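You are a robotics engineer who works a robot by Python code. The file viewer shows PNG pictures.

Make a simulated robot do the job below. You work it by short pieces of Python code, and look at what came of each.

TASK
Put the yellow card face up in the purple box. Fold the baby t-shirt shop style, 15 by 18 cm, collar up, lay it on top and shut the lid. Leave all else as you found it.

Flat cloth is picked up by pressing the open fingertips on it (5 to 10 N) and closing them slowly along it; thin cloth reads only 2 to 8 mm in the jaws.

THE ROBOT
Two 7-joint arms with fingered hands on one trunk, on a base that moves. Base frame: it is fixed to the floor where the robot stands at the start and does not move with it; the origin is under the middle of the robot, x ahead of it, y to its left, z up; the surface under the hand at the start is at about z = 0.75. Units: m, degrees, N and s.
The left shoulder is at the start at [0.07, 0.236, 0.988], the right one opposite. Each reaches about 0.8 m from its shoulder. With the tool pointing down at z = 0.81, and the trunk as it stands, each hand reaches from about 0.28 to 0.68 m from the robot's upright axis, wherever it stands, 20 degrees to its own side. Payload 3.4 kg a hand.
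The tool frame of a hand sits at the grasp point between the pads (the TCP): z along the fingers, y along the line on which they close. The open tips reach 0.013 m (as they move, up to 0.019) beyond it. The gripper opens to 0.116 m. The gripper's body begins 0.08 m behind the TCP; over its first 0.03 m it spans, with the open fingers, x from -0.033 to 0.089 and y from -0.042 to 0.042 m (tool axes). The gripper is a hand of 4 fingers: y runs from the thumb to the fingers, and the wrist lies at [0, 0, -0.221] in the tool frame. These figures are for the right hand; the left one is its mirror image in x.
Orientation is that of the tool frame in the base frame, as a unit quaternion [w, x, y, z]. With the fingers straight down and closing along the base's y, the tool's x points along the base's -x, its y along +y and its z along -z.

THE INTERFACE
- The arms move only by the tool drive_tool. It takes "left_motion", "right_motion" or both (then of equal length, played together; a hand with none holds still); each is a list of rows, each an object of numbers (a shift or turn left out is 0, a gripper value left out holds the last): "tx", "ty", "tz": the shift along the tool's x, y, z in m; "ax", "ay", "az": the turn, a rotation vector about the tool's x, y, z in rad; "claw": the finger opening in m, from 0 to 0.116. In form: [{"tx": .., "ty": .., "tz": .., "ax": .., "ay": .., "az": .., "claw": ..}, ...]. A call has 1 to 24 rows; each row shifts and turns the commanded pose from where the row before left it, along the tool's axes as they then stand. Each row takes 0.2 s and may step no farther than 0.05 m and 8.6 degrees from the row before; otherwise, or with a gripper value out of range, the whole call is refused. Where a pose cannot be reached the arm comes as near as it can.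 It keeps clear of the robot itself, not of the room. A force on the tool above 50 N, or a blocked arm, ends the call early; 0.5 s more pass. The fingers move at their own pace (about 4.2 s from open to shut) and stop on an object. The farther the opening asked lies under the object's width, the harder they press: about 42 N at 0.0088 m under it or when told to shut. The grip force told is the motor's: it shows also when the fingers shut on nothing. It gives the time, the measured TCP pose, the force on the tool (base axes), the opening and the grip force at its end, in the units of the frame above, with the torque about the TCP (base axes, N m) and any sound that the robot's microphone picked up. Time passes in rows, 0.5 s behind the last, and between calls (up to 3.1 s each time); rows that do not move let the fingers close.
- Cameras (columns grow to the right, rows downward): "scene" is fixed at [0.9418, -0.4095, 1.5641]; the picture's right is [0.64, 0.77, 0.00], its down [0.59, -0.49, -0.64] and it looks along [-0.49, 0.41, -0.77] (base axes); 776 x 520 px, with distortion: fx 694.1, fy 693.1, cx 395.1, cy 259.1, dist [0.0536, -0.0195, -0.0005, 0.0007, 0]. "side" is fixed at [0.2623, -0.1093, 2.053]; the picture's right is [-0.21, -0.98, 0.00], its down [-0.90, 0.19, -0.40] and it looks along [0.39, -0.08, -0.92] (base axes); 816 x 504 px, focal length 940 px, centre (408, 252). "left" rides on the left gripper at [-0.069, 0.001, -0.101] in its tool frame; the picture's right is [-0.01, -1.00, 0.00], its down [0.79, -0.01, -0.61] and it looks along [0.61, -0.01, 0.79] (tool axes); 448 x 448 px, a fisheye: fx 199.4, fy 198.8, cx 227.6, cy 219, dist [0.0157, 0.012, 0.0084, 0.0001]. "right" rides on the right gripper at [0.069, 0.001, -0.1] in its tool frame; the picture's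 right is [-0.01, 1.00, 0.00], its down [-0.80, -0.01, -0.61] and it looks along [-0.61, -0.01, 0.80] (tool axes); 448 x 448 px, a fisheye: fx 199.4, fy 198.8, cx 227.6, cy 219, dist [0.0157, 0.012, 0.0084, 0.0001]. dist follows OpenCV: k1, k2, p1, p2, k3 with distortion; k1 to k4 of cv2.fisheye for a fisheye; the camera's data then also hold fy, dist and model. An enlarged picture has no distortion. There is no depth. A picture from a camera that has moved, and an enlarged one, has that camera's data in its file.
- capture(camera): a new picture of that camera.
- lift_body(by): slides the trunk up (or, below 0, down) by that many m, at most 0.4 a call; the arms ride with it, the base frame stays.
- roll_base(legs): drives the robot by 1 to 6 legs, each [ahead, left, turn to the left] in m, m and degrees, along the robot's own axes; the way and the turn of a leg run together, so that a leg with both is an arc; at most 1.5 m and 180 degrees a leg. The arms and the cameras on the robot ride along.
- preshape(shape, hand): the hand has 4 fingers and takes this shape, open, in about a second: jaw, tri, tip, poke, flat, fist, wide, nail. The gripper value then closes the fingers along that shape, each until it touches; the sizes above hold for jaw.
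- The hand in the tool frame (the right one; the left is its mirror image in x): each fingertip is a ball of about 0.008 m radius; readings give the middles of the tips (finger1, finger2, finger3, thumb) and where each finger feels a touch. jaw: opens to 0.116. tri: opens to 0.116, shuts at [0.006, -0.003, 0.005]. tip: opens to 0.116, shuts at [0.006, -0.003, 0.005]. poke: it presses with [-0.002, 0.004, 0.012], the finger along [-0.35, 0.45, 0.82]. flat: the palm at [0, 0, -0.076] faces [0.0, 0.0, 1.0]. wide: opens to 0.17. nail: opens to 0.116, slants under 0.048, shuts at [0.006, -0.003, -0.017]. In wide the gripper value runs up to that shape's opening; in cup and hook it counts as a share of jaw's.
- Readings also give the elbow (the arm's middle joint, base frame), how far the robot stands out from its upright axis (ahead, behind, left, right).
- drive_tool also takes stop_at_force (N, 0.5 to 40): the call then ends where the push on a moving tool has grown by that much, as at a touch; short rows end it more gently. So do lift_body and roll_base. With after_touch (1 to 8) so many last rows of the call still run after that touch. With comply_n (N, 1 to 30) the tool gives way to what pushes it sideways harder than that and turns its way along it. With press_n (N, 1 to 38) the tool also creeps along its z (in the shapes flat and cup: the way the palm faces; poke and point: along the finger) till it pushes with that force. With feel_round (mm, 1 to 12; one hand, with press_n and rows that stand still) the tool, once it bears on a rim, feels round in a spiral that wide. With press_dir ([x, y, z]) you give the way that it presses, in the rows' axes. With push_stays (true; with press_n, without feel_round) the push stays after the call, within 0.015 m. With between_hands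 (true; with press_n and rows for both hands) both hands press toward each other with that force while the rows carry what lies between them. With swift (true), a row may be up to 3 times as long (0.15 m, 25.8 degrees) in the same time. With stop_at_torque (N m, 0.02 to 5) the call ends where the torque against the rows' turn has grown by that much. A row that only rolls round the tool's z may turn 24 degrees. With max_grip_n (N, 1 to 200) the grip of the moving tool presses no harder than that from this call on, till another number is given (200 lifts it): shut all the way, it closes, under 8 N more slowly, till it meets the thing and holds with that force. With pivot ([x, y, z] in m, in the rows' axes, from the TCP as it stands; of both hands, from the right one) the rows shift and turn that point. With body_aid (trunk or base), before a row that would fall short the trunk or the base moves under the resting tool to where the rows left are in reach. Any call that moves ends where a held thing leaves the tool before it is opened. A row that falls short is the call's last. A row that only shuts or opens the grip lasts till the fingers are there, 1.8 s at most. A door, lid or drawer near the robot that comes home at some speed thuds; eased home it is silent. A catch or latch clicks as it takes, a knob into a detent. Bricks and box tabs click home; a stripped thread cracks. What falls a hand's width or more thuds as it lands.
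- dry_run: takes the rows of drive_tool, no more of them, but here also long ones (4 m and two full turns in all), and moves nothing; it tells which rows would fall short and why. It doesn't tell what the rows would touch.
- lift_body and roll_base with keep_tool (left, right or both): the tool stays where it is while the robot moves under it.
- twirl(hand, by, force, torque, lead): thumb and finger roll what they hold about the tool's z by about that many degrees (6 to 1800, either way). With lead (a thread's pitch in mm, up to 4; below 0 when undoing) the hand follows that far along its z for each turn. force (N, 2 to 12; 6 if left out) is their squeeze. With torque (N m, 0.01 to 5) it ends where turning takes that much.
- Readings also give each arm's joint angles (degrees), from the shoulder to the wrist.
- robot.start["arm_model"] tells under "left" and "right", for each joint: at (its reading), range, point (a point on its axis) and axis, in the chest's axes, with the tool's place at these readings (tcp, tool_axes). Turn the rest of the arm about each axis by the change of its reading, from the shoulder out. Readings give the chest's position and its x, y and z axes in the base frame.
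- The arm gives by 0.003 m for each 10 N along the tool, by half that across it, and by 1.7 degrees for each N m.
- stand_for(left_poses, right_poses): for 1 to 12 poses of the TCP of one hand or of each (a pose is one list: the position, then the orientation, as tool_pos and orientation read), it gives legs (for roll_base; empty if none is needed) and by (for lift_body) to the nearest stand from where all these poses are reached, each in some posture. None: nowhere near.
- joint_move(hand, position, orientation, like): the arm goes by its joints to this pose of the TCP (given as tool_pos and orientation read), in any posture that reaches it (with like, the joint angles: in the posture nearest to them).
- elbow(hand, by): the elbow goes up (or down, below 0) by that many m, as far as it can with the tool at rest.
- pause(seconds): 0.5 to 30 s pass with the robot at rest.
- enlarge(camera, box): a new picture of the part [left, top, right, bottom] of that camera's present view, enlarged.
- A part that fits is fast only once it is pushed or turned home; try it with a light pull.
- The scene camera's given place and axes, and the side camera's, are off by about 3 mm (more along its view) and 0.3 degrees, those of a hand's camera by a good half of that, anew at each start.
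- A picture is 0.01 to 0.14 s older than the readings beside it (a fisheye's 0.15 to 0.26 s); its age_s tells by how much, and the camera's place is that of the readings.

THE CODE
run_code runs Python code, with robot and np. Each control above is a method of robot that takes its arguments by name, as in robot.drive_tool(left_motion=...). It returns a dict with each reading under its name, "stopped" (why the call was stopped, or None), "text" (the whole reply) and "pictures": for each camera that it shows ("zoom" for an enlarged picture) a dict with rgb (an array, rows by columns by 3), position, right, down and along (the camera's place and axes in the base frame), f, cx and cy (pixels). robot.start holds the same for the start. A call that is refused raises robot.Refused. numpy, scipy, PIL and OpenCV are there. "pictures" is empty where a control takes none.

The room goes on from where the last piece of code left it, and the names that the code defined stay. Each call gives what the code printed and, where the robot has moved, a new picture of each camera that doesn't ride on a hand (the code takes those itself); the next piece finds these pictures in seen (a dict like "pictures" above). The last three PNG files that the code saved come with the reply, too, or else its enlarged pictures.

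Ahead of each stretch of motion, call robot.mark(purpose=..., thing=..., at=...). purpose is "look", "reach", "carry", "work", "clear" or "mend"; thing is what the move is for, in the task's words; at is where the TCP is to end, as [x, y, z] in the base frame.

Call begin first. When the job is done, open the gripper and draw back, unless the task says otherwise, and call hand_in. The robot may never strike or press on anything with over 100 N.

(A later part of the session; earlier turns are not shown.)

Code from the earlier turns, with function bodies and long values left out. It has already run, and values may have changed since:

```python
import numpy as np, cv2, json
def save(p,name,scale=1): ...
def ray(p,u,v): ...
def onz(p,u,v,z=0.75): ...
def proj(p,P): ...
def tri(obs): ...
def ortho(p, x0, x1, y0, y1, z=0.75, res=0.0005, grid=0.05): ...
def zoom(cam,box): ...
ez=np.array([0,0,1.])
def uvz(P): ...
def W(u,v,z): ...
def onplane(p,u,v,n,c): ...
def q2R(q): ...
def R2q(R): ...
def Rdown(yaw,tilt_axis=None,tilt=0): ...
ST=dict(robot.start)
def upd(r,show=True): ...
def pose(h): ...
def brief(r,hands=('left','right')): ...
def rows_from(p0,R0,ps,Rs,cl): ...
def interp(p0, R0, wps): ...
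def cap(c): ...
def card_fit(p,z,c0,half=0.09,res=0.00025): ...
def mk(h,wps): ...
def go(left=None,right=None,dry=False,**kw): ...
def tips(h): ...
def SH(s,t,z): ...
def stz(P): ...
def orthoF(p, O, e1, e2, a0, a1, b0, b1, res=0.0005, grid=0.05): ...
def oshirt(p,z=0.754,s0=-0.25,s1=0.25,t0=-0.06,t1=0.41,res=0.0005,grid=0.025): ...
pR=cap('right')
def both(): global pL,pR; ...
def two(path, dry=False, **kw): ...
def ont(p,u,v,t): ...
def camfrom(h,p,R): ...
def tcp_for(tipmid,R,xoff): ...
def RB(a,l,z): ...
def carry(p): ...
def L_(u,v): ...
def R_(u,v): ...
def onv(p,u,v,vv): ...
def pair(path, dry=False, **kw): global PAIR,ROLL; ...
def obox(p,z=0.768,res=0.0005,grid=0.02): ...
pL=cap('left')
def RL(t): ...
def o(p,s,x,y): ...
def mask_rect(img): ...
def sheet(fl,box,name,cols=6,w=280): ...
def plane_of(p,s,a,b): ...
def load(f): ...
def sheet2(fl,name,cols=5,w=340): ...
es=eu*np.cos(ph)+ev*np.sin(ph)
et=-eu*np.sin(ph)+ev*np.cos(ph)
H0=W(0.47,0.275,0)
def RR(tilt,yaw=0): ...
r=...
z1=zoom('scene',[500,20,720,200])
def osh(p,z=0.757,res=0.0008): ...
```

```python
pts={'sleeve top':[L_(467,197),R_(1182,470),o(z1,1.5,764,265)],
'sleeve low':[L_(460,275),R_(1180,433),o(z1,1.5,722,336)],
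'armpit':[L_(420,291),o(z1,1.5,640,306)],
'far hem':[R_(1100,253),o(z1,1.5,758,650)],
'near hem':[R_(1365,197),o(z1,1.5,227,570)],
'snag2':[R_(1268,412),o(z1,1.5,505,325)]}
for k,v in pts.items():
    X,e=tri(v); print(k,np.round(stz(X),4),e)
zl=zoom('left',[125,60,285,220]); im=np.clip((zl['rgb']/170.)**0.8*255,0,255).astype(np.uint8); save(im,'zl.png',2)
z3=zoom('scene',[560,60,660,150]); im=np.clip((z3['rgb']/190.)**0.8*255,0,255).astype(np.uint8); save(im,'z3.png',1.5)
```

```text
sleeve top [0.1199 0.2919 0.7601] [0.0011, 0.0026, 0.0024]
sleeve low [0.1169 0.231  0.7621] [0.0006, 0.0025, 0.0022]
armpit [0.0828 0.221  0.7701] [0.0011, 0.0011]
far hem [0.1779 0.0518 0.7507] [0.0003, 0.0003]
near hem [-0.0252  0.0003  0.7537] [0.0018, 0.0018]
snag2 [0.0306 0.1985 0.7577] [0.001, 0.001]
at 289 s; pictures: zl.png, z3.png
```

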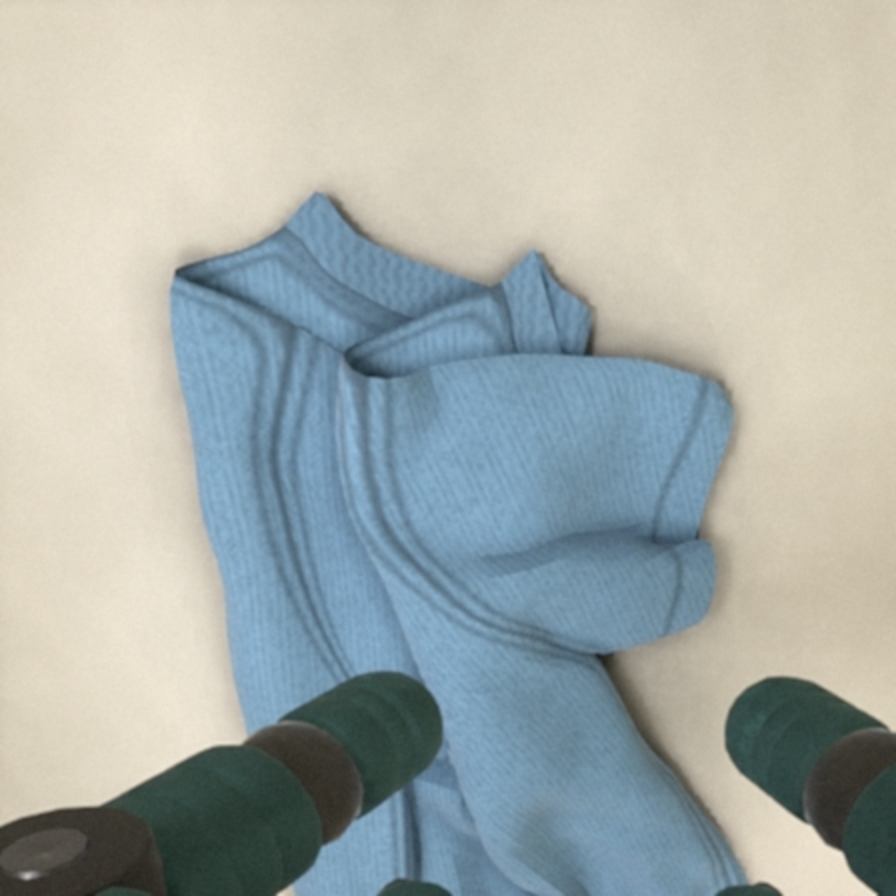

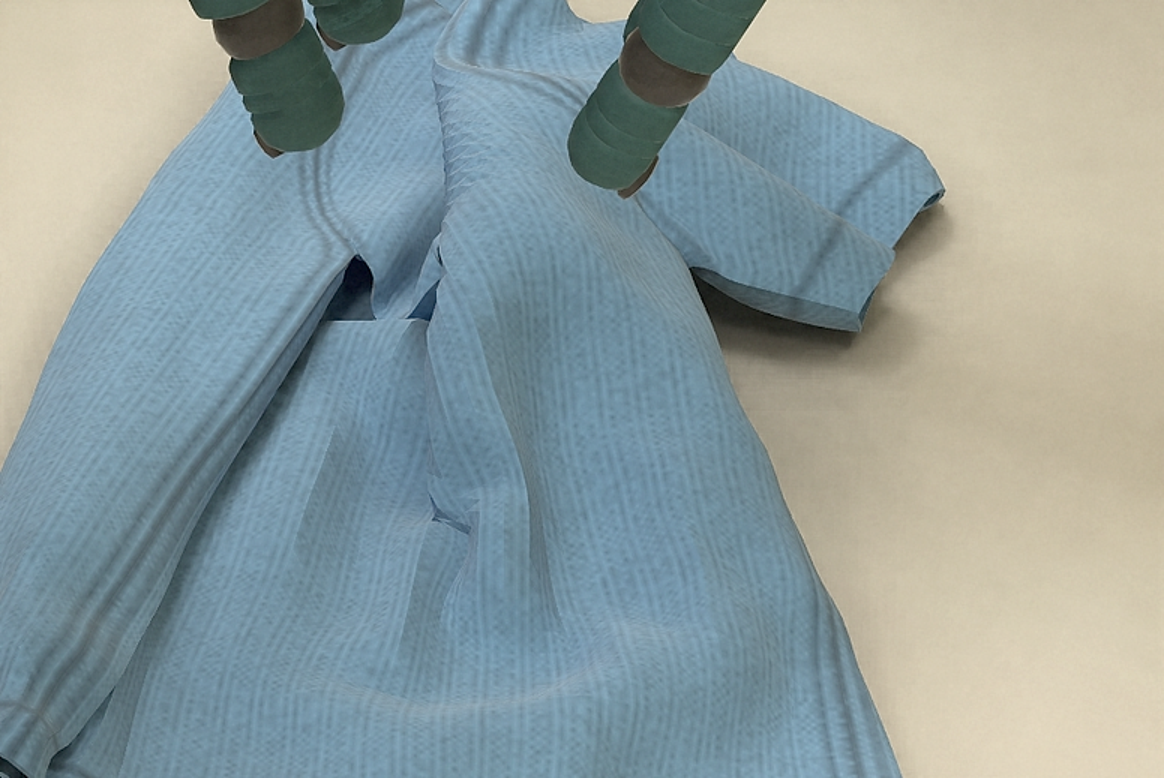

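```python
CMD={}
robot.mark(purpose="mend",thing="baby t-shirt, far sleeve",at=SH(0.107,0.262,0.768).tolist())
wl=[(SH(0.105,0.262,0.83),RR(0),0.02,4),(SH(0.107,0.262,0.785),RR(0),0.02,3)]
wr=[(SH(-0.01,0.16,0.85),RR(0),0.0,4),(SH(-0.012,0.17,0.79),RR(0),0.0,3)]
txt=robot.dry_run(left_motion=mk('left',wl)[0],right_motion=mk('right',wr)[0])['text']; print(txt)
if txt.startswith('every'):
    r=go(left=wl,right=wr)
    r=go(right=[(SH(-0.012,0.17,0.762),RR(0),0.0,6)],stop_at_force=9)
    r=go(left=[(SH(0.107,0.262,0.760),RR(0),0.02,6)],stop_at_force=5)
```

```text
every row is in reach
left fingertips at the last pose, as now bent (base frame): [[0.367, 0.652, 0.78], [0.382, 0.617, 0.78], [0.433, 0.64, 0.78], [0.418, 0.674, 0.78]]
right fingertips at the last pose, as now bent (base frame): [[0.309, 0.486, 0.785], [0.294, 0.521, 0.787], [0.345, 0.544, 0.786], [0.36, 0.51, 0.787]]
t 291.7 stopped None | clock: 291.7
  left p [0.3999, 0.6464, 0.7847] uvz [0.5207 0.5537 0.7847] F [-0.4, 0.2, -0.5] w 0.0202 g 0.0 q [75.7, 36.6, -93.1, 87.2, -101.2, 77.8, 52.5] elb [0.2744 0.7218 1.077 ]
  right p [0.3275, 0.5152, 0.7905] uvz [0.4236 0.4396 0.7905] F [0.8, 2.0, 0.9] w 0.0 g 3.3 q [84.1, 2.8, -105.9, 88.8, -96.2, 73.4, 87.7] elb [0.4398 0.1452 1.101 ]
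   left joints allow a turn about the tool's z of: [220.0, -120.0]
   right joints allow a turn about the tool's z of: [110.0, -250.0]
t 293.5 stopped None | clock: 293.5
  right p [0.327, 0.5155, 0.7657] uvz [0.4232 0.44   0.7657] F [-0.3, 0.7, 8.9] w 0.0011 g 29.8 q [81.5, 1.8, -107.8, 86.2, -98.2, 71.2, 87.1] elb [0.4367 0.15   1.088 ]
   right joints allow a turn about the tool's z of: [90.0, -250.0]
t 295.4 stopped stopped in row 6 (left hand): the force on the tool changed by as much as was asked; the commanded pose now lies on the row's line, as far along as the tool got | clock: 295.4
  left p [0.3995, 0.6459, 0.7654] uvz [0.5203 0.5533 0.7654] F [0.3, 0.1, 1.1] w 0.0198 g 0.0 q [73.8, 35.6, -93.8, 85.2, -102.3, 75.9, 51.9] elb [0.2758 0.7184 1.068 ]
   left joints allow a turn about the tool's z of: [220.0, -120.0]
   stopped in row 6 (left hand): the force on the tool changed by as much as was asked; the commanded pose now lies on the row's line, as far along as the tool got
at 295 s; pictures: scene, side
```

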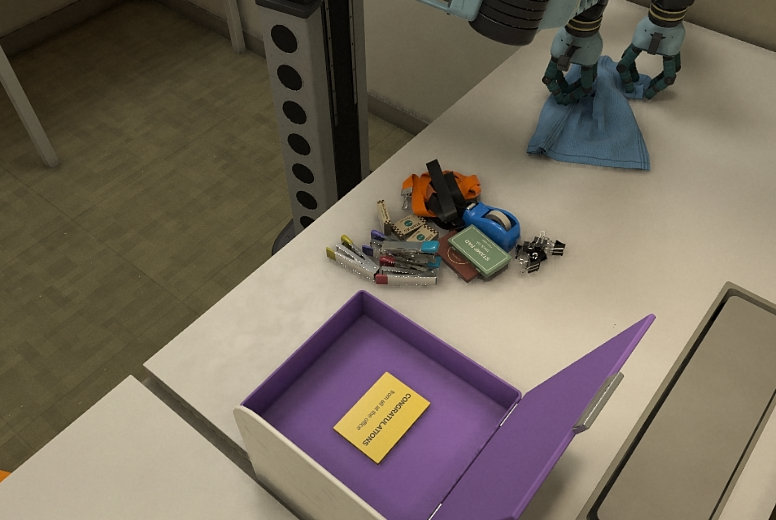

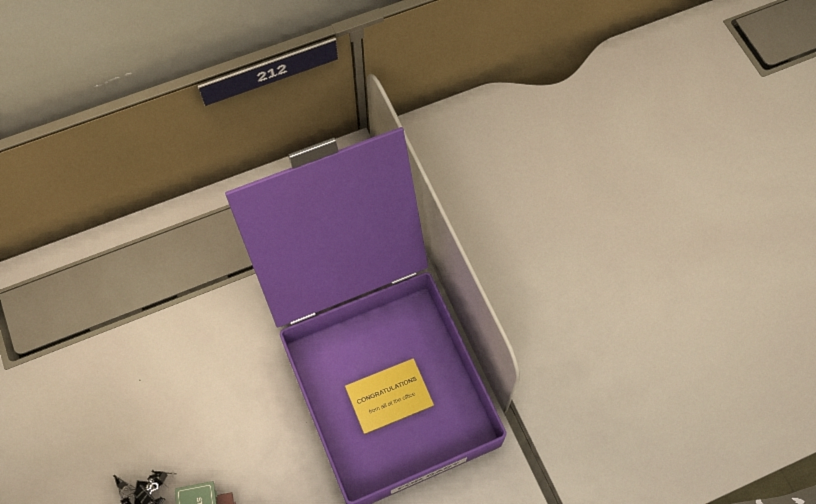

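```python
both()
z1=zoom('scene',[500,20,720,200]); save(z1,'z1.png',1.3)
```

```text
at 295 s; pictures: lr.png, z1.png
```

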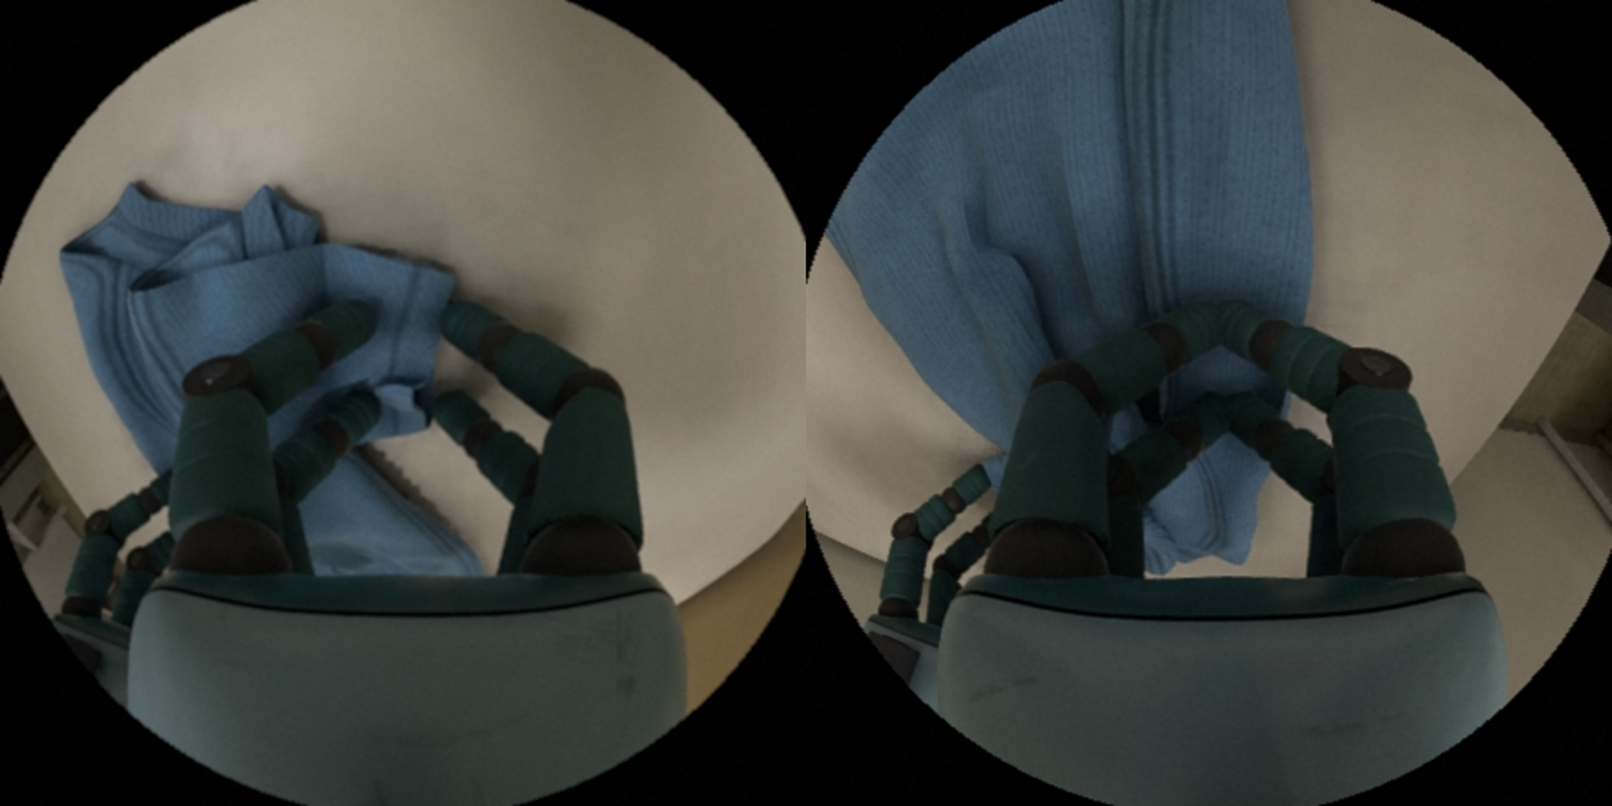

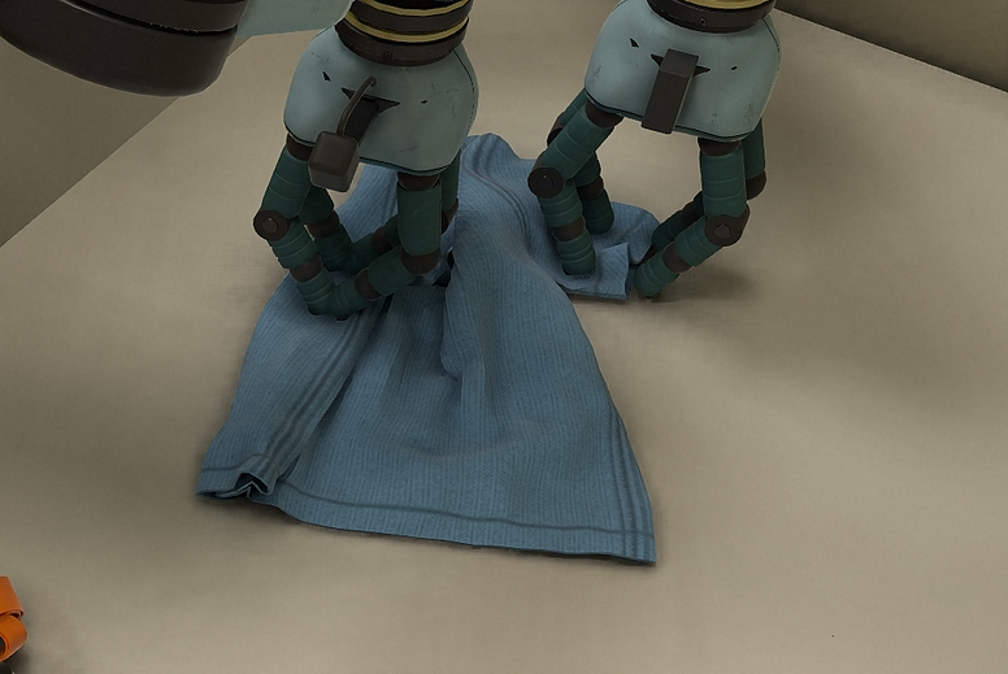

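```python
CMD['left']=None
r=go(left=[(None,None,0.02,2)]+[(None,None,max(0,0.02-0.005*k),1) for k in range(1,5)]+[(None,None,0.0,2)],press_n=4)
CMD['left']=None
robot.mark(purpose="mend",thing="baby t-shirt, pull it flat",at=SH(0.25,0.258,0.785).tolist())
r=go(left=[(SH(0.115,0.262,0.785),RR(5),0,2),(SH(0.15,0.261,0.795),RR(0),0,2)])
r=go(left=[(SH(0.25,0.258,0.785),RR(0),0,10)],stop_at_force=4)
print(stz(pose('left')[0]), ST['right_wrist_force'])
```

```text
t 298.2 stopped None | clock: 298.2
  left p [0.3998, 0.6456, 0.7627] uvz [0.5205 0.5529 0.7627] F [-0.9, -0.1, 4.0] w 0.0086 g 29.4 q [73.5, 35.3, -93.9, 84.8, -102.5, 75.5, 51.8] elb [0.2756 0.7175 1.067 ]
   left joints allow a turn about the tool's z of: [220.0, -120.0]
t 299.5 stopped None | clock: 299.5
  left p [0.4394, 0.6623, 0.7938] uvz [0.5626 0.5614 0.7938] F [-0.3, 0.0, -0.4] w 0.0086 g 29.8 q [76.7, 30.0, -91.3, 73.8, -99.1, 79.1, 44.7] elb [0.2951 0.6982 1.079 ]
   left joints allow a turn about the tool's z of: [210.0, -130.0]
t 303.6 stopped None | clock: 303.6
  left p [0.5179, 0.6931, 0.784] uvz [0.6457 0.5759 0.784 ] F [-1.4, -0.6, -0.2] w 0.0086 g 30.5 q [76.0, -1.0, -83.7, 13.2, -99.6, 77.7, 14.4] elb [0.3457 0.5603 1.076 ]
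   left hand out of reach, approached as far as the arm can: row 9 (row 9: the arm is stretched; short by 0.008 m and 0.0 degrees)
   left joints allow a turn about the tool's z of: [190.0, -160.0]
[0.2344 0.2578 0.784 ] [1.0, 1.2, 1.7]
at 304 s; pictures: scene, side
```

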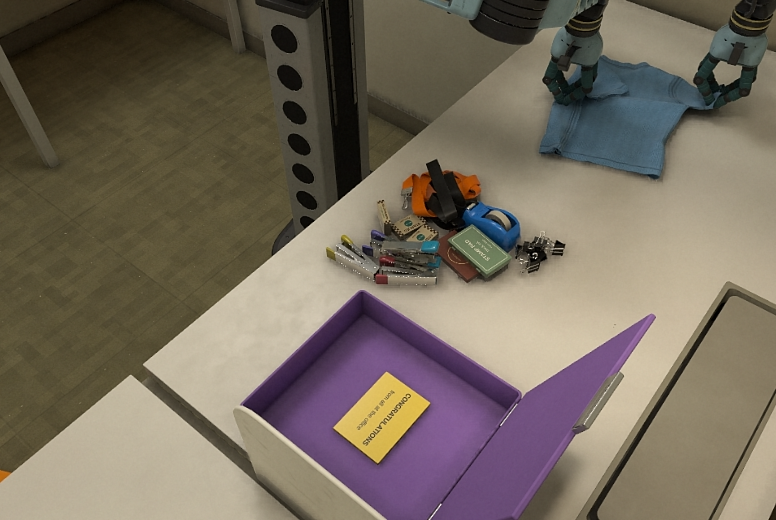

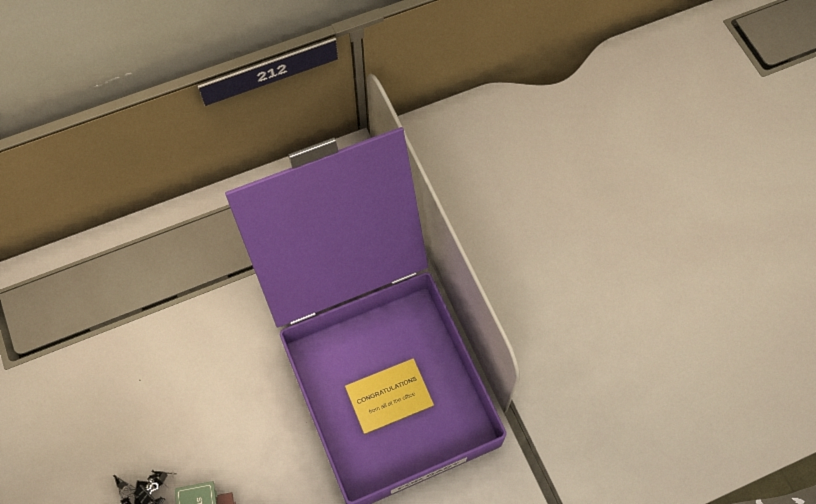

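```python
both()
z1=zoom('scene',[510,20,760,200]); save(z1,'z1.png',1.5)
```

```text
at 304 s; pictures: lr.png, z1.png
```

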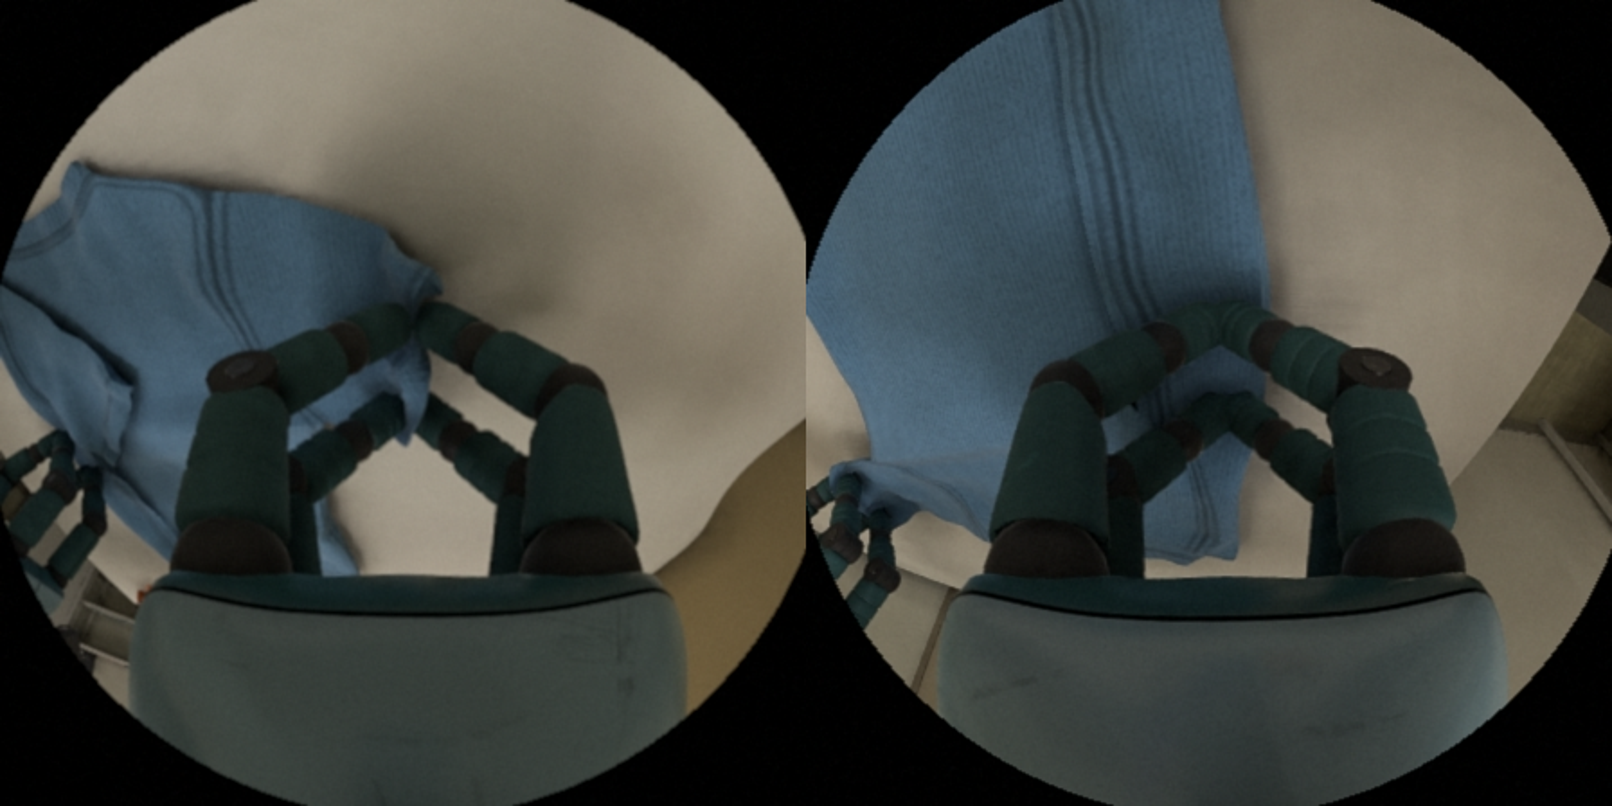

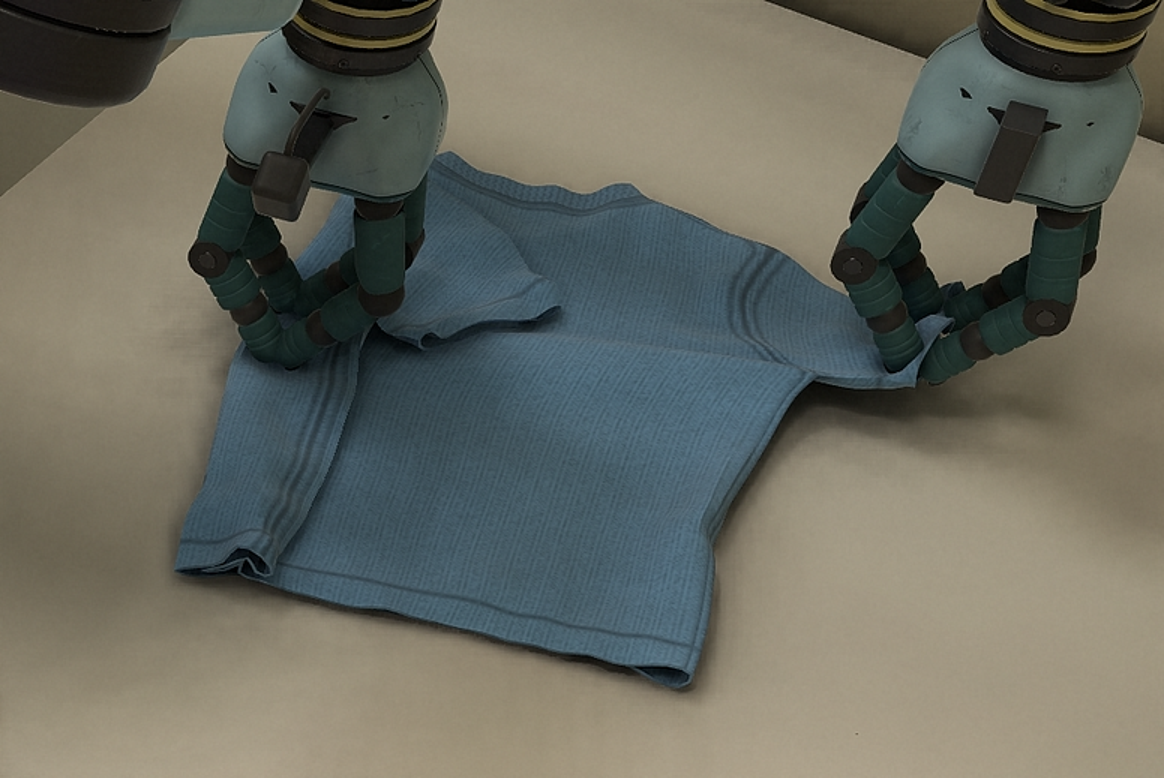

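```python
CMD={}
robot.mark(purpose="reach",thing="baby t-shirt, far hem corner",at=SH(0.16,0.04,0.89).tolist())
wl=[(SH(0.234,0.258,0.783),RR(8),0,4),(SH(0.232,0.258,0.778),RR(15),0,6)]
wr=[(SH(-0.012,0.17,0.80),RR(0),0.024,2),(SH(0.02,0.14,0.87),RR(3),0.024,3),(SH(0.16,0.04,0.89),RR(5),0.024,5)]
txt=robot.dry_run(left_motion=mk('left',wl)[0],right_motion=mk('right',wr)[0])['text']; print(txt)
if txt.startswith('every'): r=go(left=wl,right=wr)
```

```text
every row is in reach
left fingertips at the last pose, as now bent (base frame): [[0.501, 0.707, 0.775], [0.515, 0.672, 0.775], [0.527, 0.677, 0.778], [0.515, 0.713, 0.778]]
right fingertips at the last pose, as now bent (base frame): [[0.541, 0.444, 0.885], [0.523, 0.478, 0.885], [0.531, 0.481, 0.886], [0.549, 0.449, 0.886]]
t 306.9 stopped None | clock: 306.9
  left p [0.5139, 0.6911, 0.7795] uvz [0.6414 0.5748 0.7795] F [0.7, 0.3, -0.5] w 0.0086 g 29.6 q [75.2, 23.7, -92.4, 61.6, -108.5, 65.2, 43.0] elb [0.3092 0.6719 1.072 ]
  right p [0.5368, 0.4629, 0.888] uvz [0.6183 0.3466 0.888 ] F [0.2, 0.3, -0.4] w 0.0238 g 0.0 q [92.2, 18.0, -98.7, 73.3, -89.8, 79.8, 55.4] elb [0.4511 0.0756 1.146 ]
   left joints allow a turn about the tool's z of: [210.0, -130.0]
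   right joints allow a turn about the tool's z of: [110.0, -220.0]
at 307 s; pictures: scene, side
```

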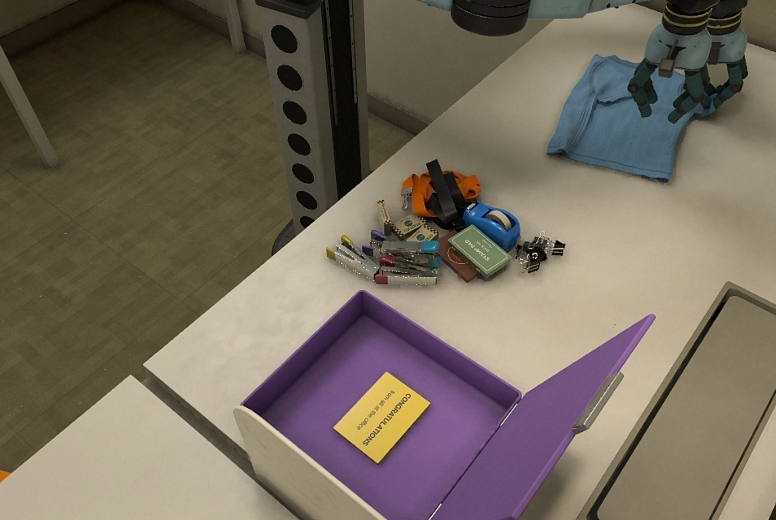

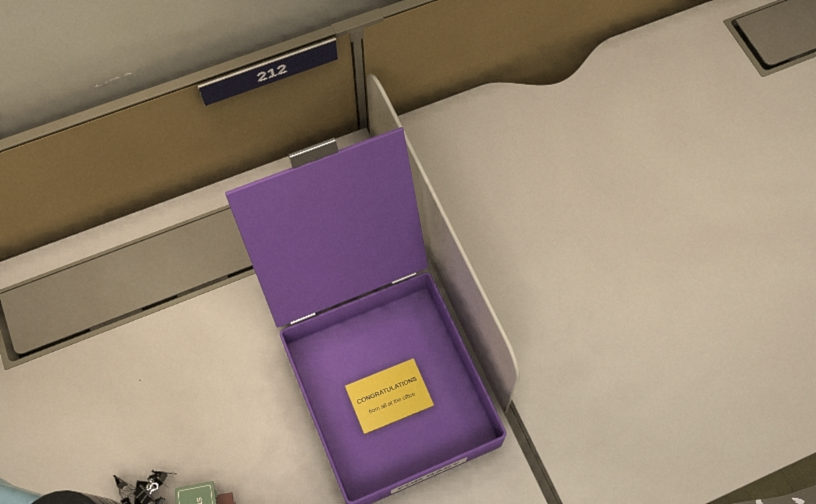

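```python
both()
z1=zoom('scene',[510,20,760,200]); save(z1,'z1.png',1.5)
def osh(p,z=0.757,res=0.0006): return orthoF(p,H0+ez*z,es,et,-0.075,0.275,-0.05,0.40,res,0.025)
save(np.hstack([osh(pR),osh(z1)]),'o.png',1.1)
```

```text
at 307 s; pictures: lr.png, z1.png, o.png
```

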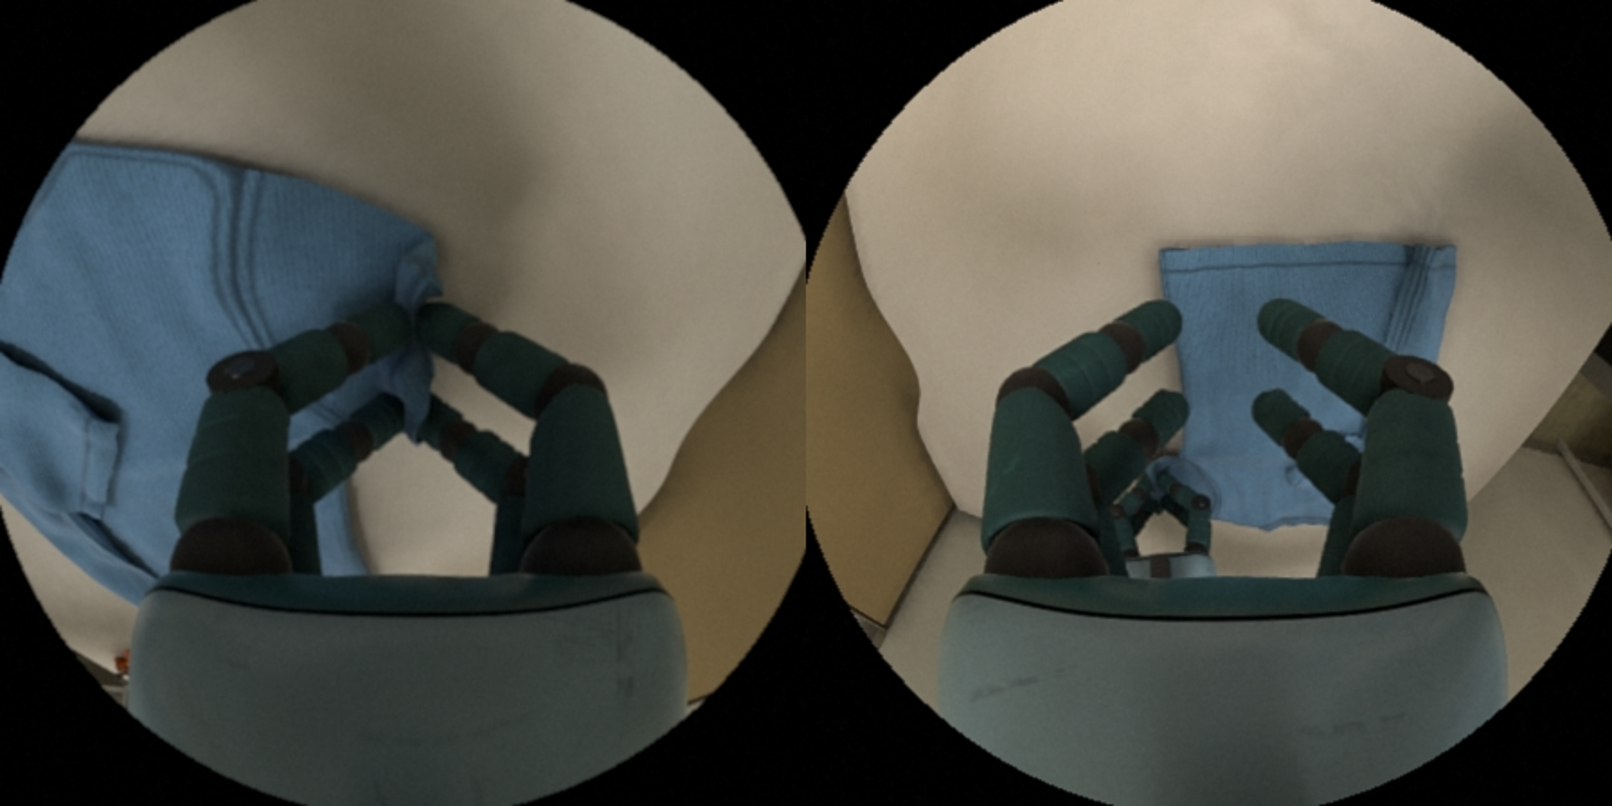

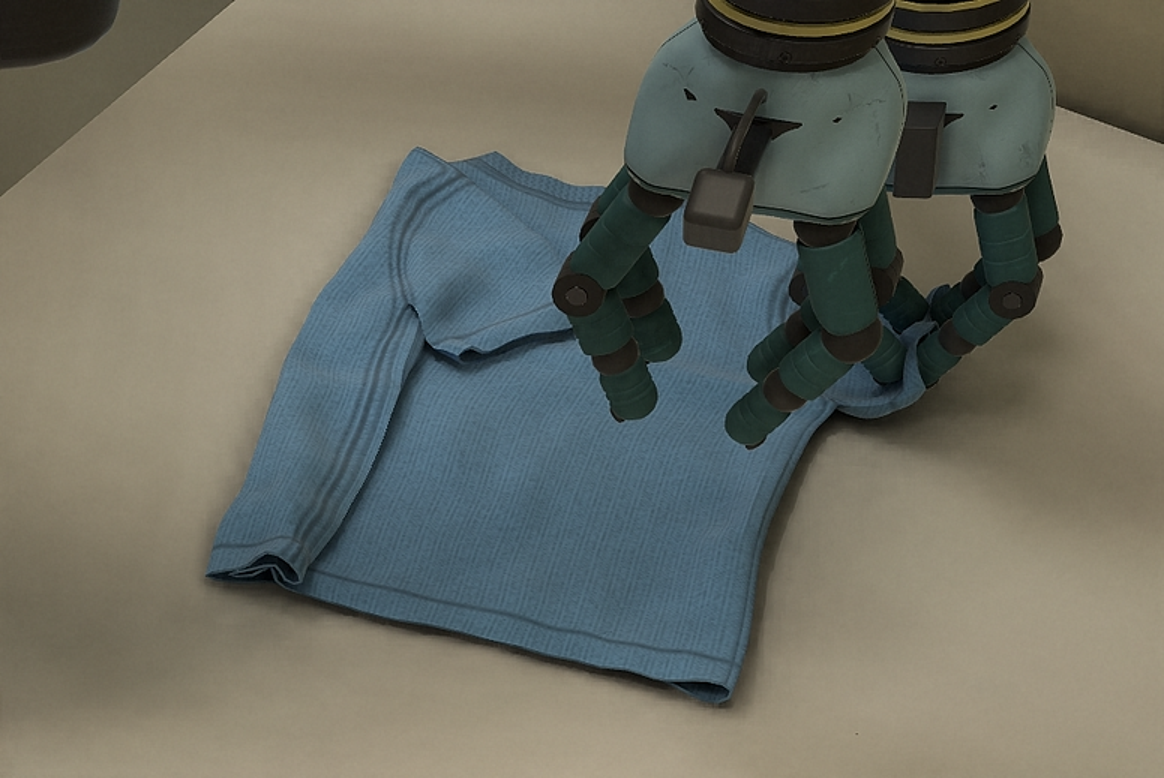

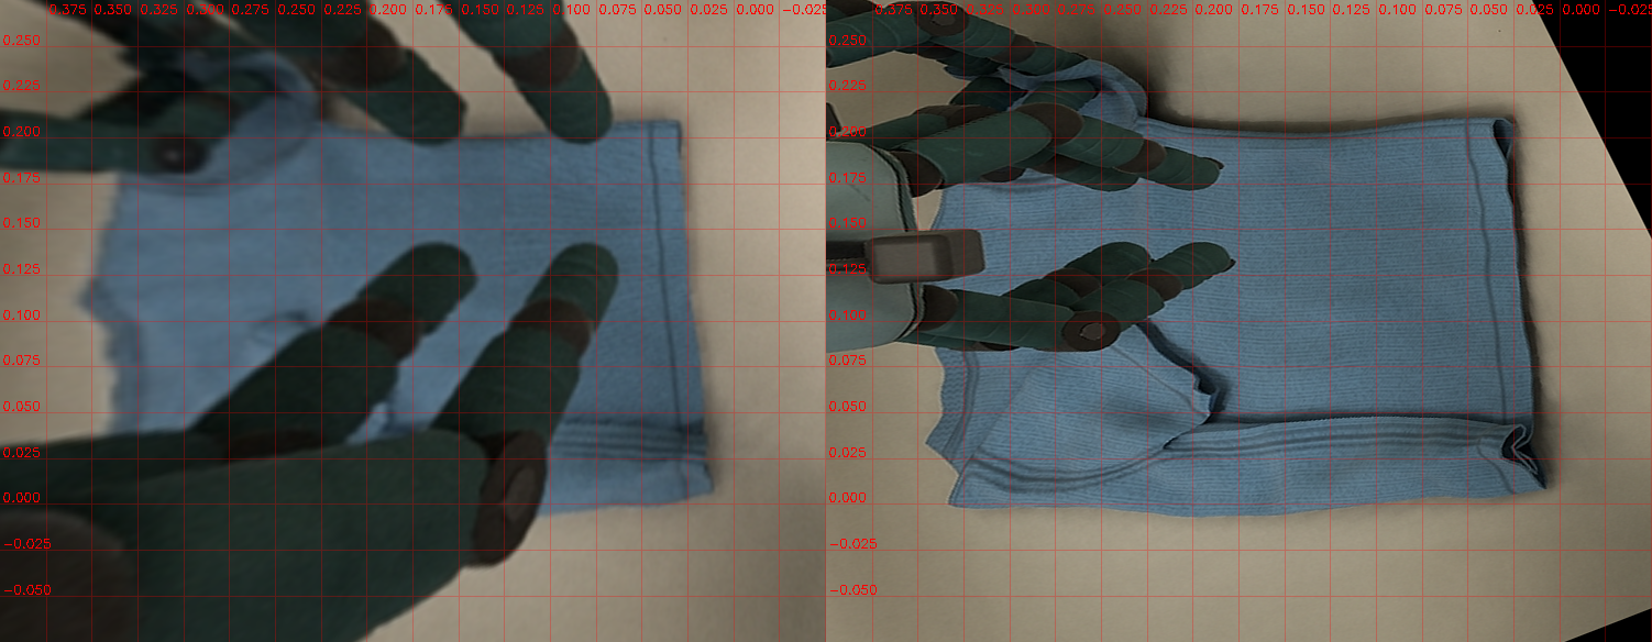

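```python
p144=load('144_left.png')
Ho=W(0.5542,0.3279,0); a_=np.radians(21.05); eso=np.array([np.cos(a_),np.sin(a_),0]); eto=np.array([-np.sin(a_),np.cos(a_),0])
save(orthoF(p144,Ho+ez*0.762,eso,eto,-0.2,0.15,-0.06,0.42,0.0006,0.025),'a.png')
robot.mark(purpose="reach",thing="baby t-shirt, far hem corner",at=SH(0.197,0.066,0.764).tolist())
r=go(right=[(SH(0.195,0.064,0.82),RR(3),0.018,3),(SH(0.197,0.066,0.78),RR(0),0.018,3)])
r=go(right=[(SH(0.197,0.066,0.758),RR(0),0.018,5)],stop_at_force=4)
```

```text
t 308.8 stopped None | clock: 308.8
  right p [0.5616, 0.504, 0.7776] uvz [0.6508 0.3819 0.7776] F [0.0, 1.3, 0.2] w 0.0191 g 0.0 q [77.4, -9.3, -99.2, 21.3, -87.8, 75.7, 31.2] elb [0.4131 0.1996 1.075 ]
   right joints allow a turn about the tool's z of: [150.0, -200.0]
t 310.4 stopped stopped in row 5 (right hand): the force on the tool changed by as much as was asked; the commanded pose now lies on the row's line, as far along as the tool got | clock: 310.4
  right p [0.5608, 0.5033, 0.7655] uvz [0.6499 0.3814 0.7655] F [1.1, 1.4, 1.8] w 0.0191 g 0.0 q [75.7, -11.9, -98.8, 16.0, -88.3, 74.8, 28.6] elb [0.4061 0.2103 1.067 ]
   right joints allow a turn about the tool's z of: [150.0, -200.0]
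   stopped in row 5 (right hand): the force on the tool changed by as much as was asked; the commanded pose now lies on the row's line, as far along as the tool got
at 310 s; pictures: scene, side, a.png
```

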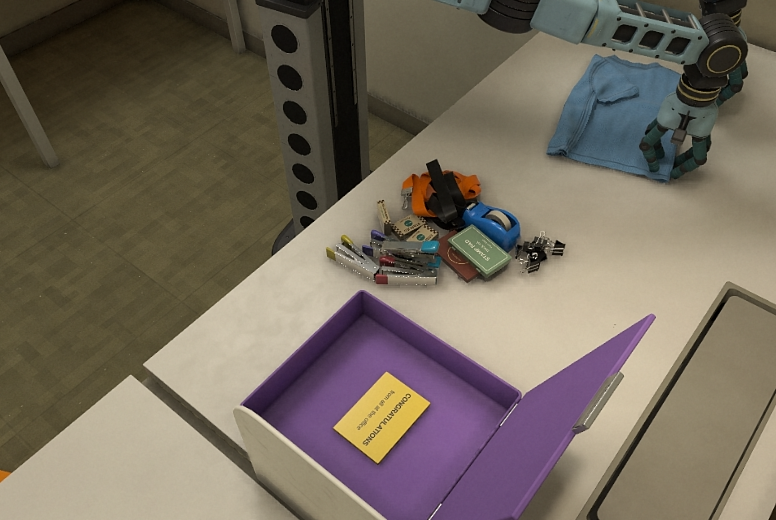

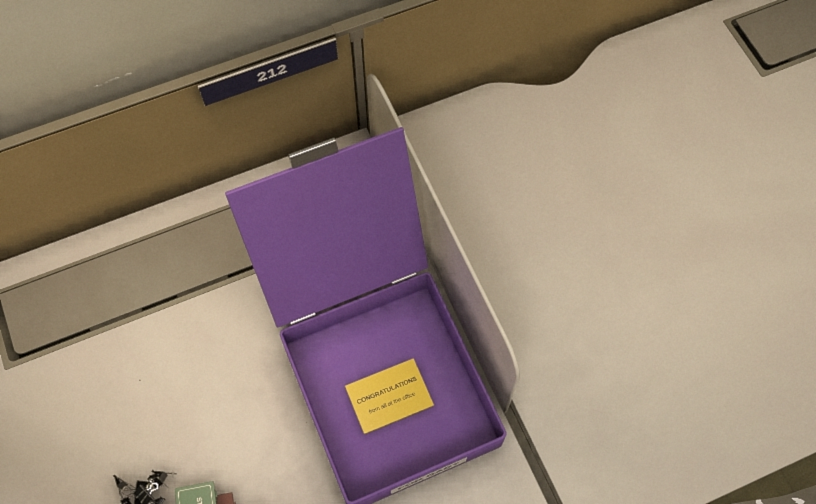

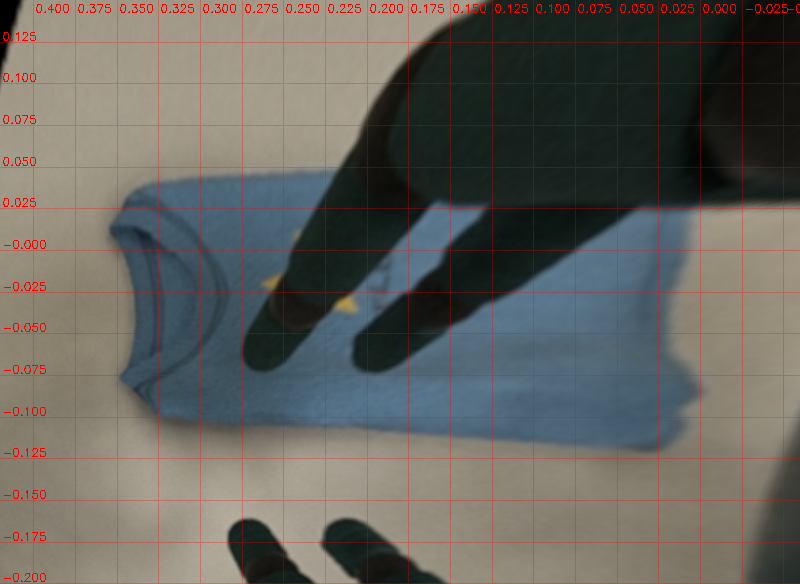

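```python
both()
z1=zoom('scene',[510,40,760,220]); save(z1,'z1.png',1.3)
```

```text
at 310 s; pictures: lr.png, z1.png
```

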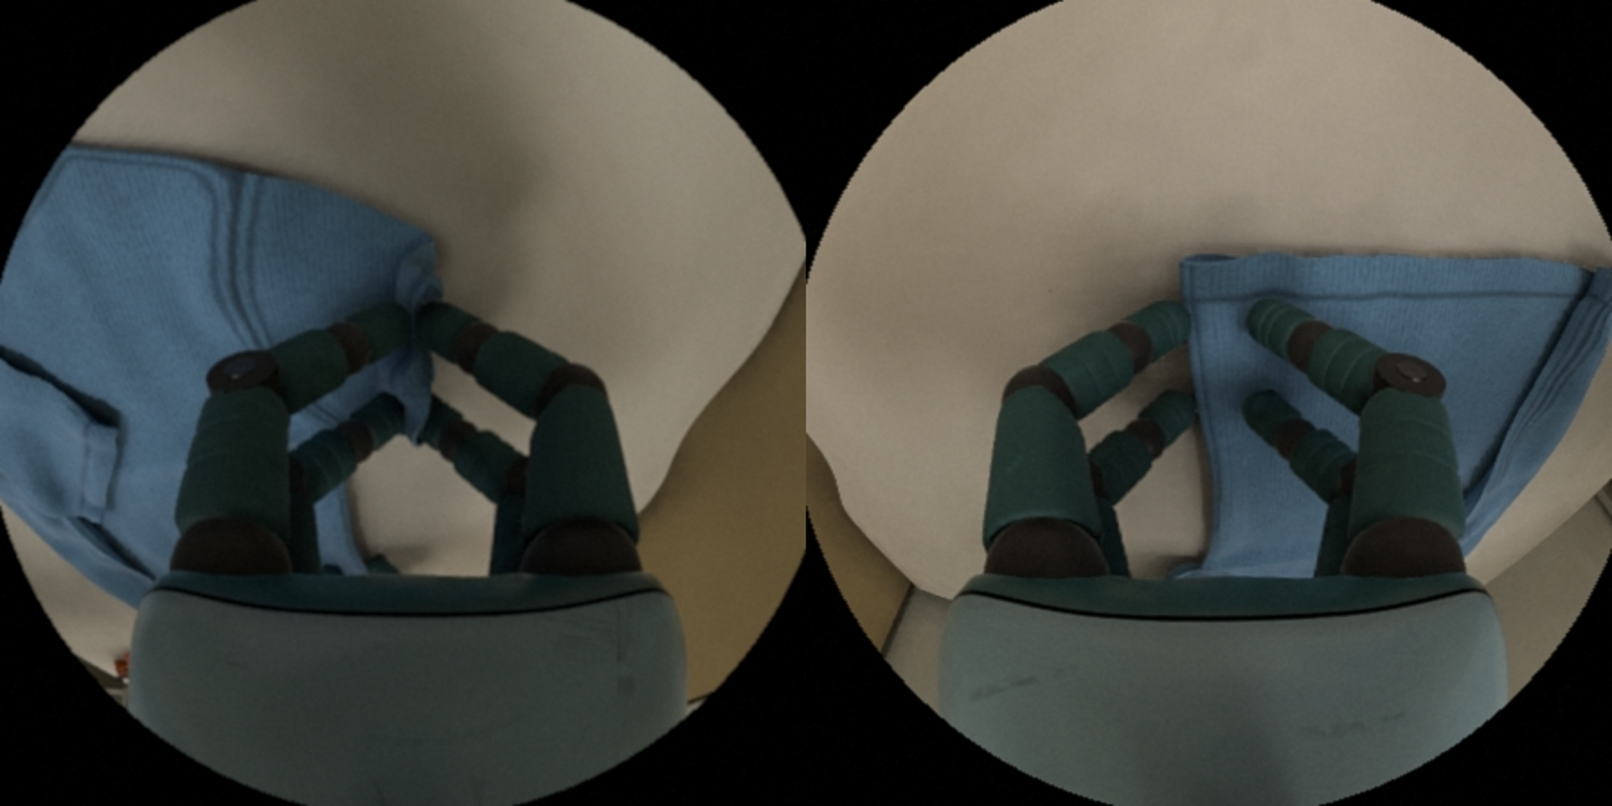

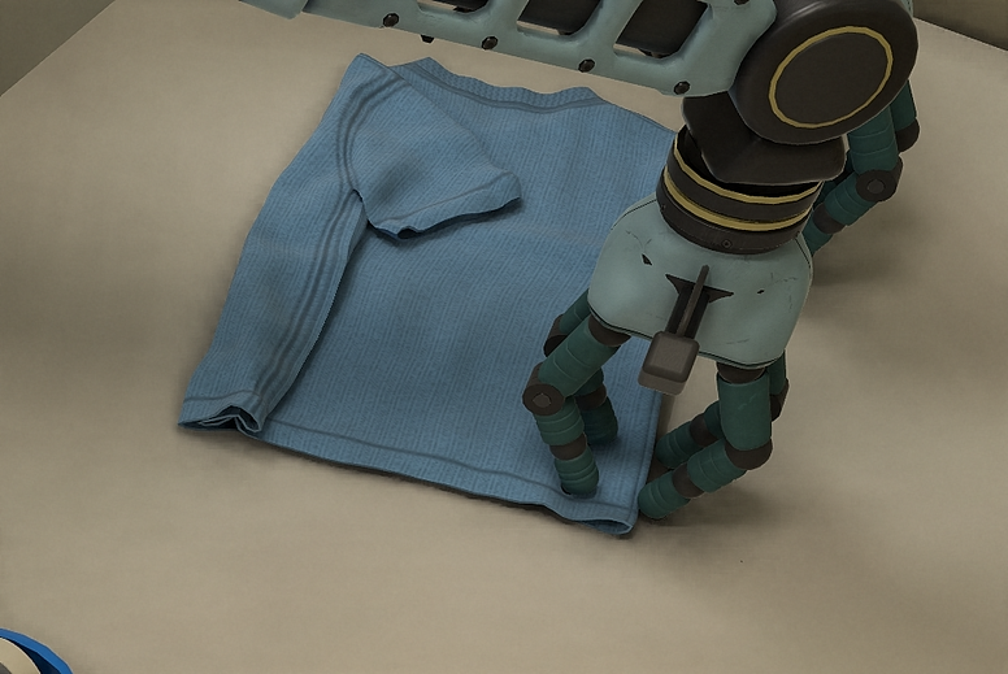

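```python
CMD={}
p0,R0=pose('right')
r=go(right=[(p0,R0,0.018,2)]+[(p0-es*0.002*k,R0,max(0,0.018-0.005*k),1) for k in range(1,5)]+[(None,None,0.0,2)],press_n=4)
CMD={}
robot.mark(purpose="work",thing="baby t-shirt, fold the second side over",at=SH(0.055,0.252,0.79).tolist())
def arc(s0,s1,t0,t1,z0,z1,hgt,k0,k1,n):
    w=[]
    for k in range(1,n+1):
        f=k/n; a=np.pi*f
        w.append((SH(s0+(s1-s0)*(1-np.cos(a))/2,t0+(t1-t0)*f,z0+(z1-z0)*f+hgt*np.sin(a)),RR(k0+(k1-k0)*f),0,1))
    return w
sL,tL,zL=stz(pose('left')[0]); sR,tR,zR=stz(pose('right')[0])
wl=arc(sL,0.055,tL,0.252,zL,0.79,0.068,15,30,14); wr=arc(sR,0.113,tR,0.057,zR,0.782,0.03,0,30,14)
txt=robot.dry_run(left_motion=mk('left',wl)[0],right_motion=mk('right',wr)[0])['text']; print(txt)
if txt.startswith('every') and r['stopped'] is None: r=go(left=wl,right=wr)
```

```text
t 312.4 stopped None | clock: 312.4
  right p [0.5524, 0.4991, 0.7632] uvz [0.6408 0.3789 0.7632] F [1.2, 1.7, 3.2] w 0.0137 g 30.1 q [76.7, -4.4, -99.8, 30.9, -89.3, 74.0, 36.3] elb [0.422  0.1784 1.069 ]
   right joints allow a turn about the tool's z of: [130.0, -200.0]
every row is in reach
left fingertips at the last pose, as now bent (base frame): [[0.344, 0.633, 0.785], [0.358, 0.598, 0.785], [0.369, 0.602, 0.79], [0.356, 0.638, 0.792]]
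right fingertips at the last pose, as now bent (base frame): [[0.488, 0.439, 0.777], [0.472, 0.473, 0.775], [0.484, 0.479, 0.784], [0.501, 0.446, 0.784]]
t 315.7 stopped None | clock: 315.7
  left p [0.3549, 0.6168, 0.7902] uvz [0.4707 0.5337 0.7902] F [1.1, -0.5, -1.1] w 0.0086 g 30.2 q [71.4, 50.8, -101.5, 124.2, -145.9, 71.6, 86.9] elb [0.2181 0.7659 1.069 ]
  right p [0.4858, 0.4587, 0.7809] uvz [0.5675 0.3526 0.7809] F [-0.3, 0.5, -0.1] w 0.0133 g 30.1 q [86.4, 21.6, -115.3, 101.2, -132.6, 64.4, 97.1] elb [0.4489 0.0546 1.108 ]
   left joints allow a turn about the tool's z of: [290.0, -120.0]
   right joints allow a turn about the tool's z of: [110.0, -290.0]
at 316 s; pictures: scene, side
```

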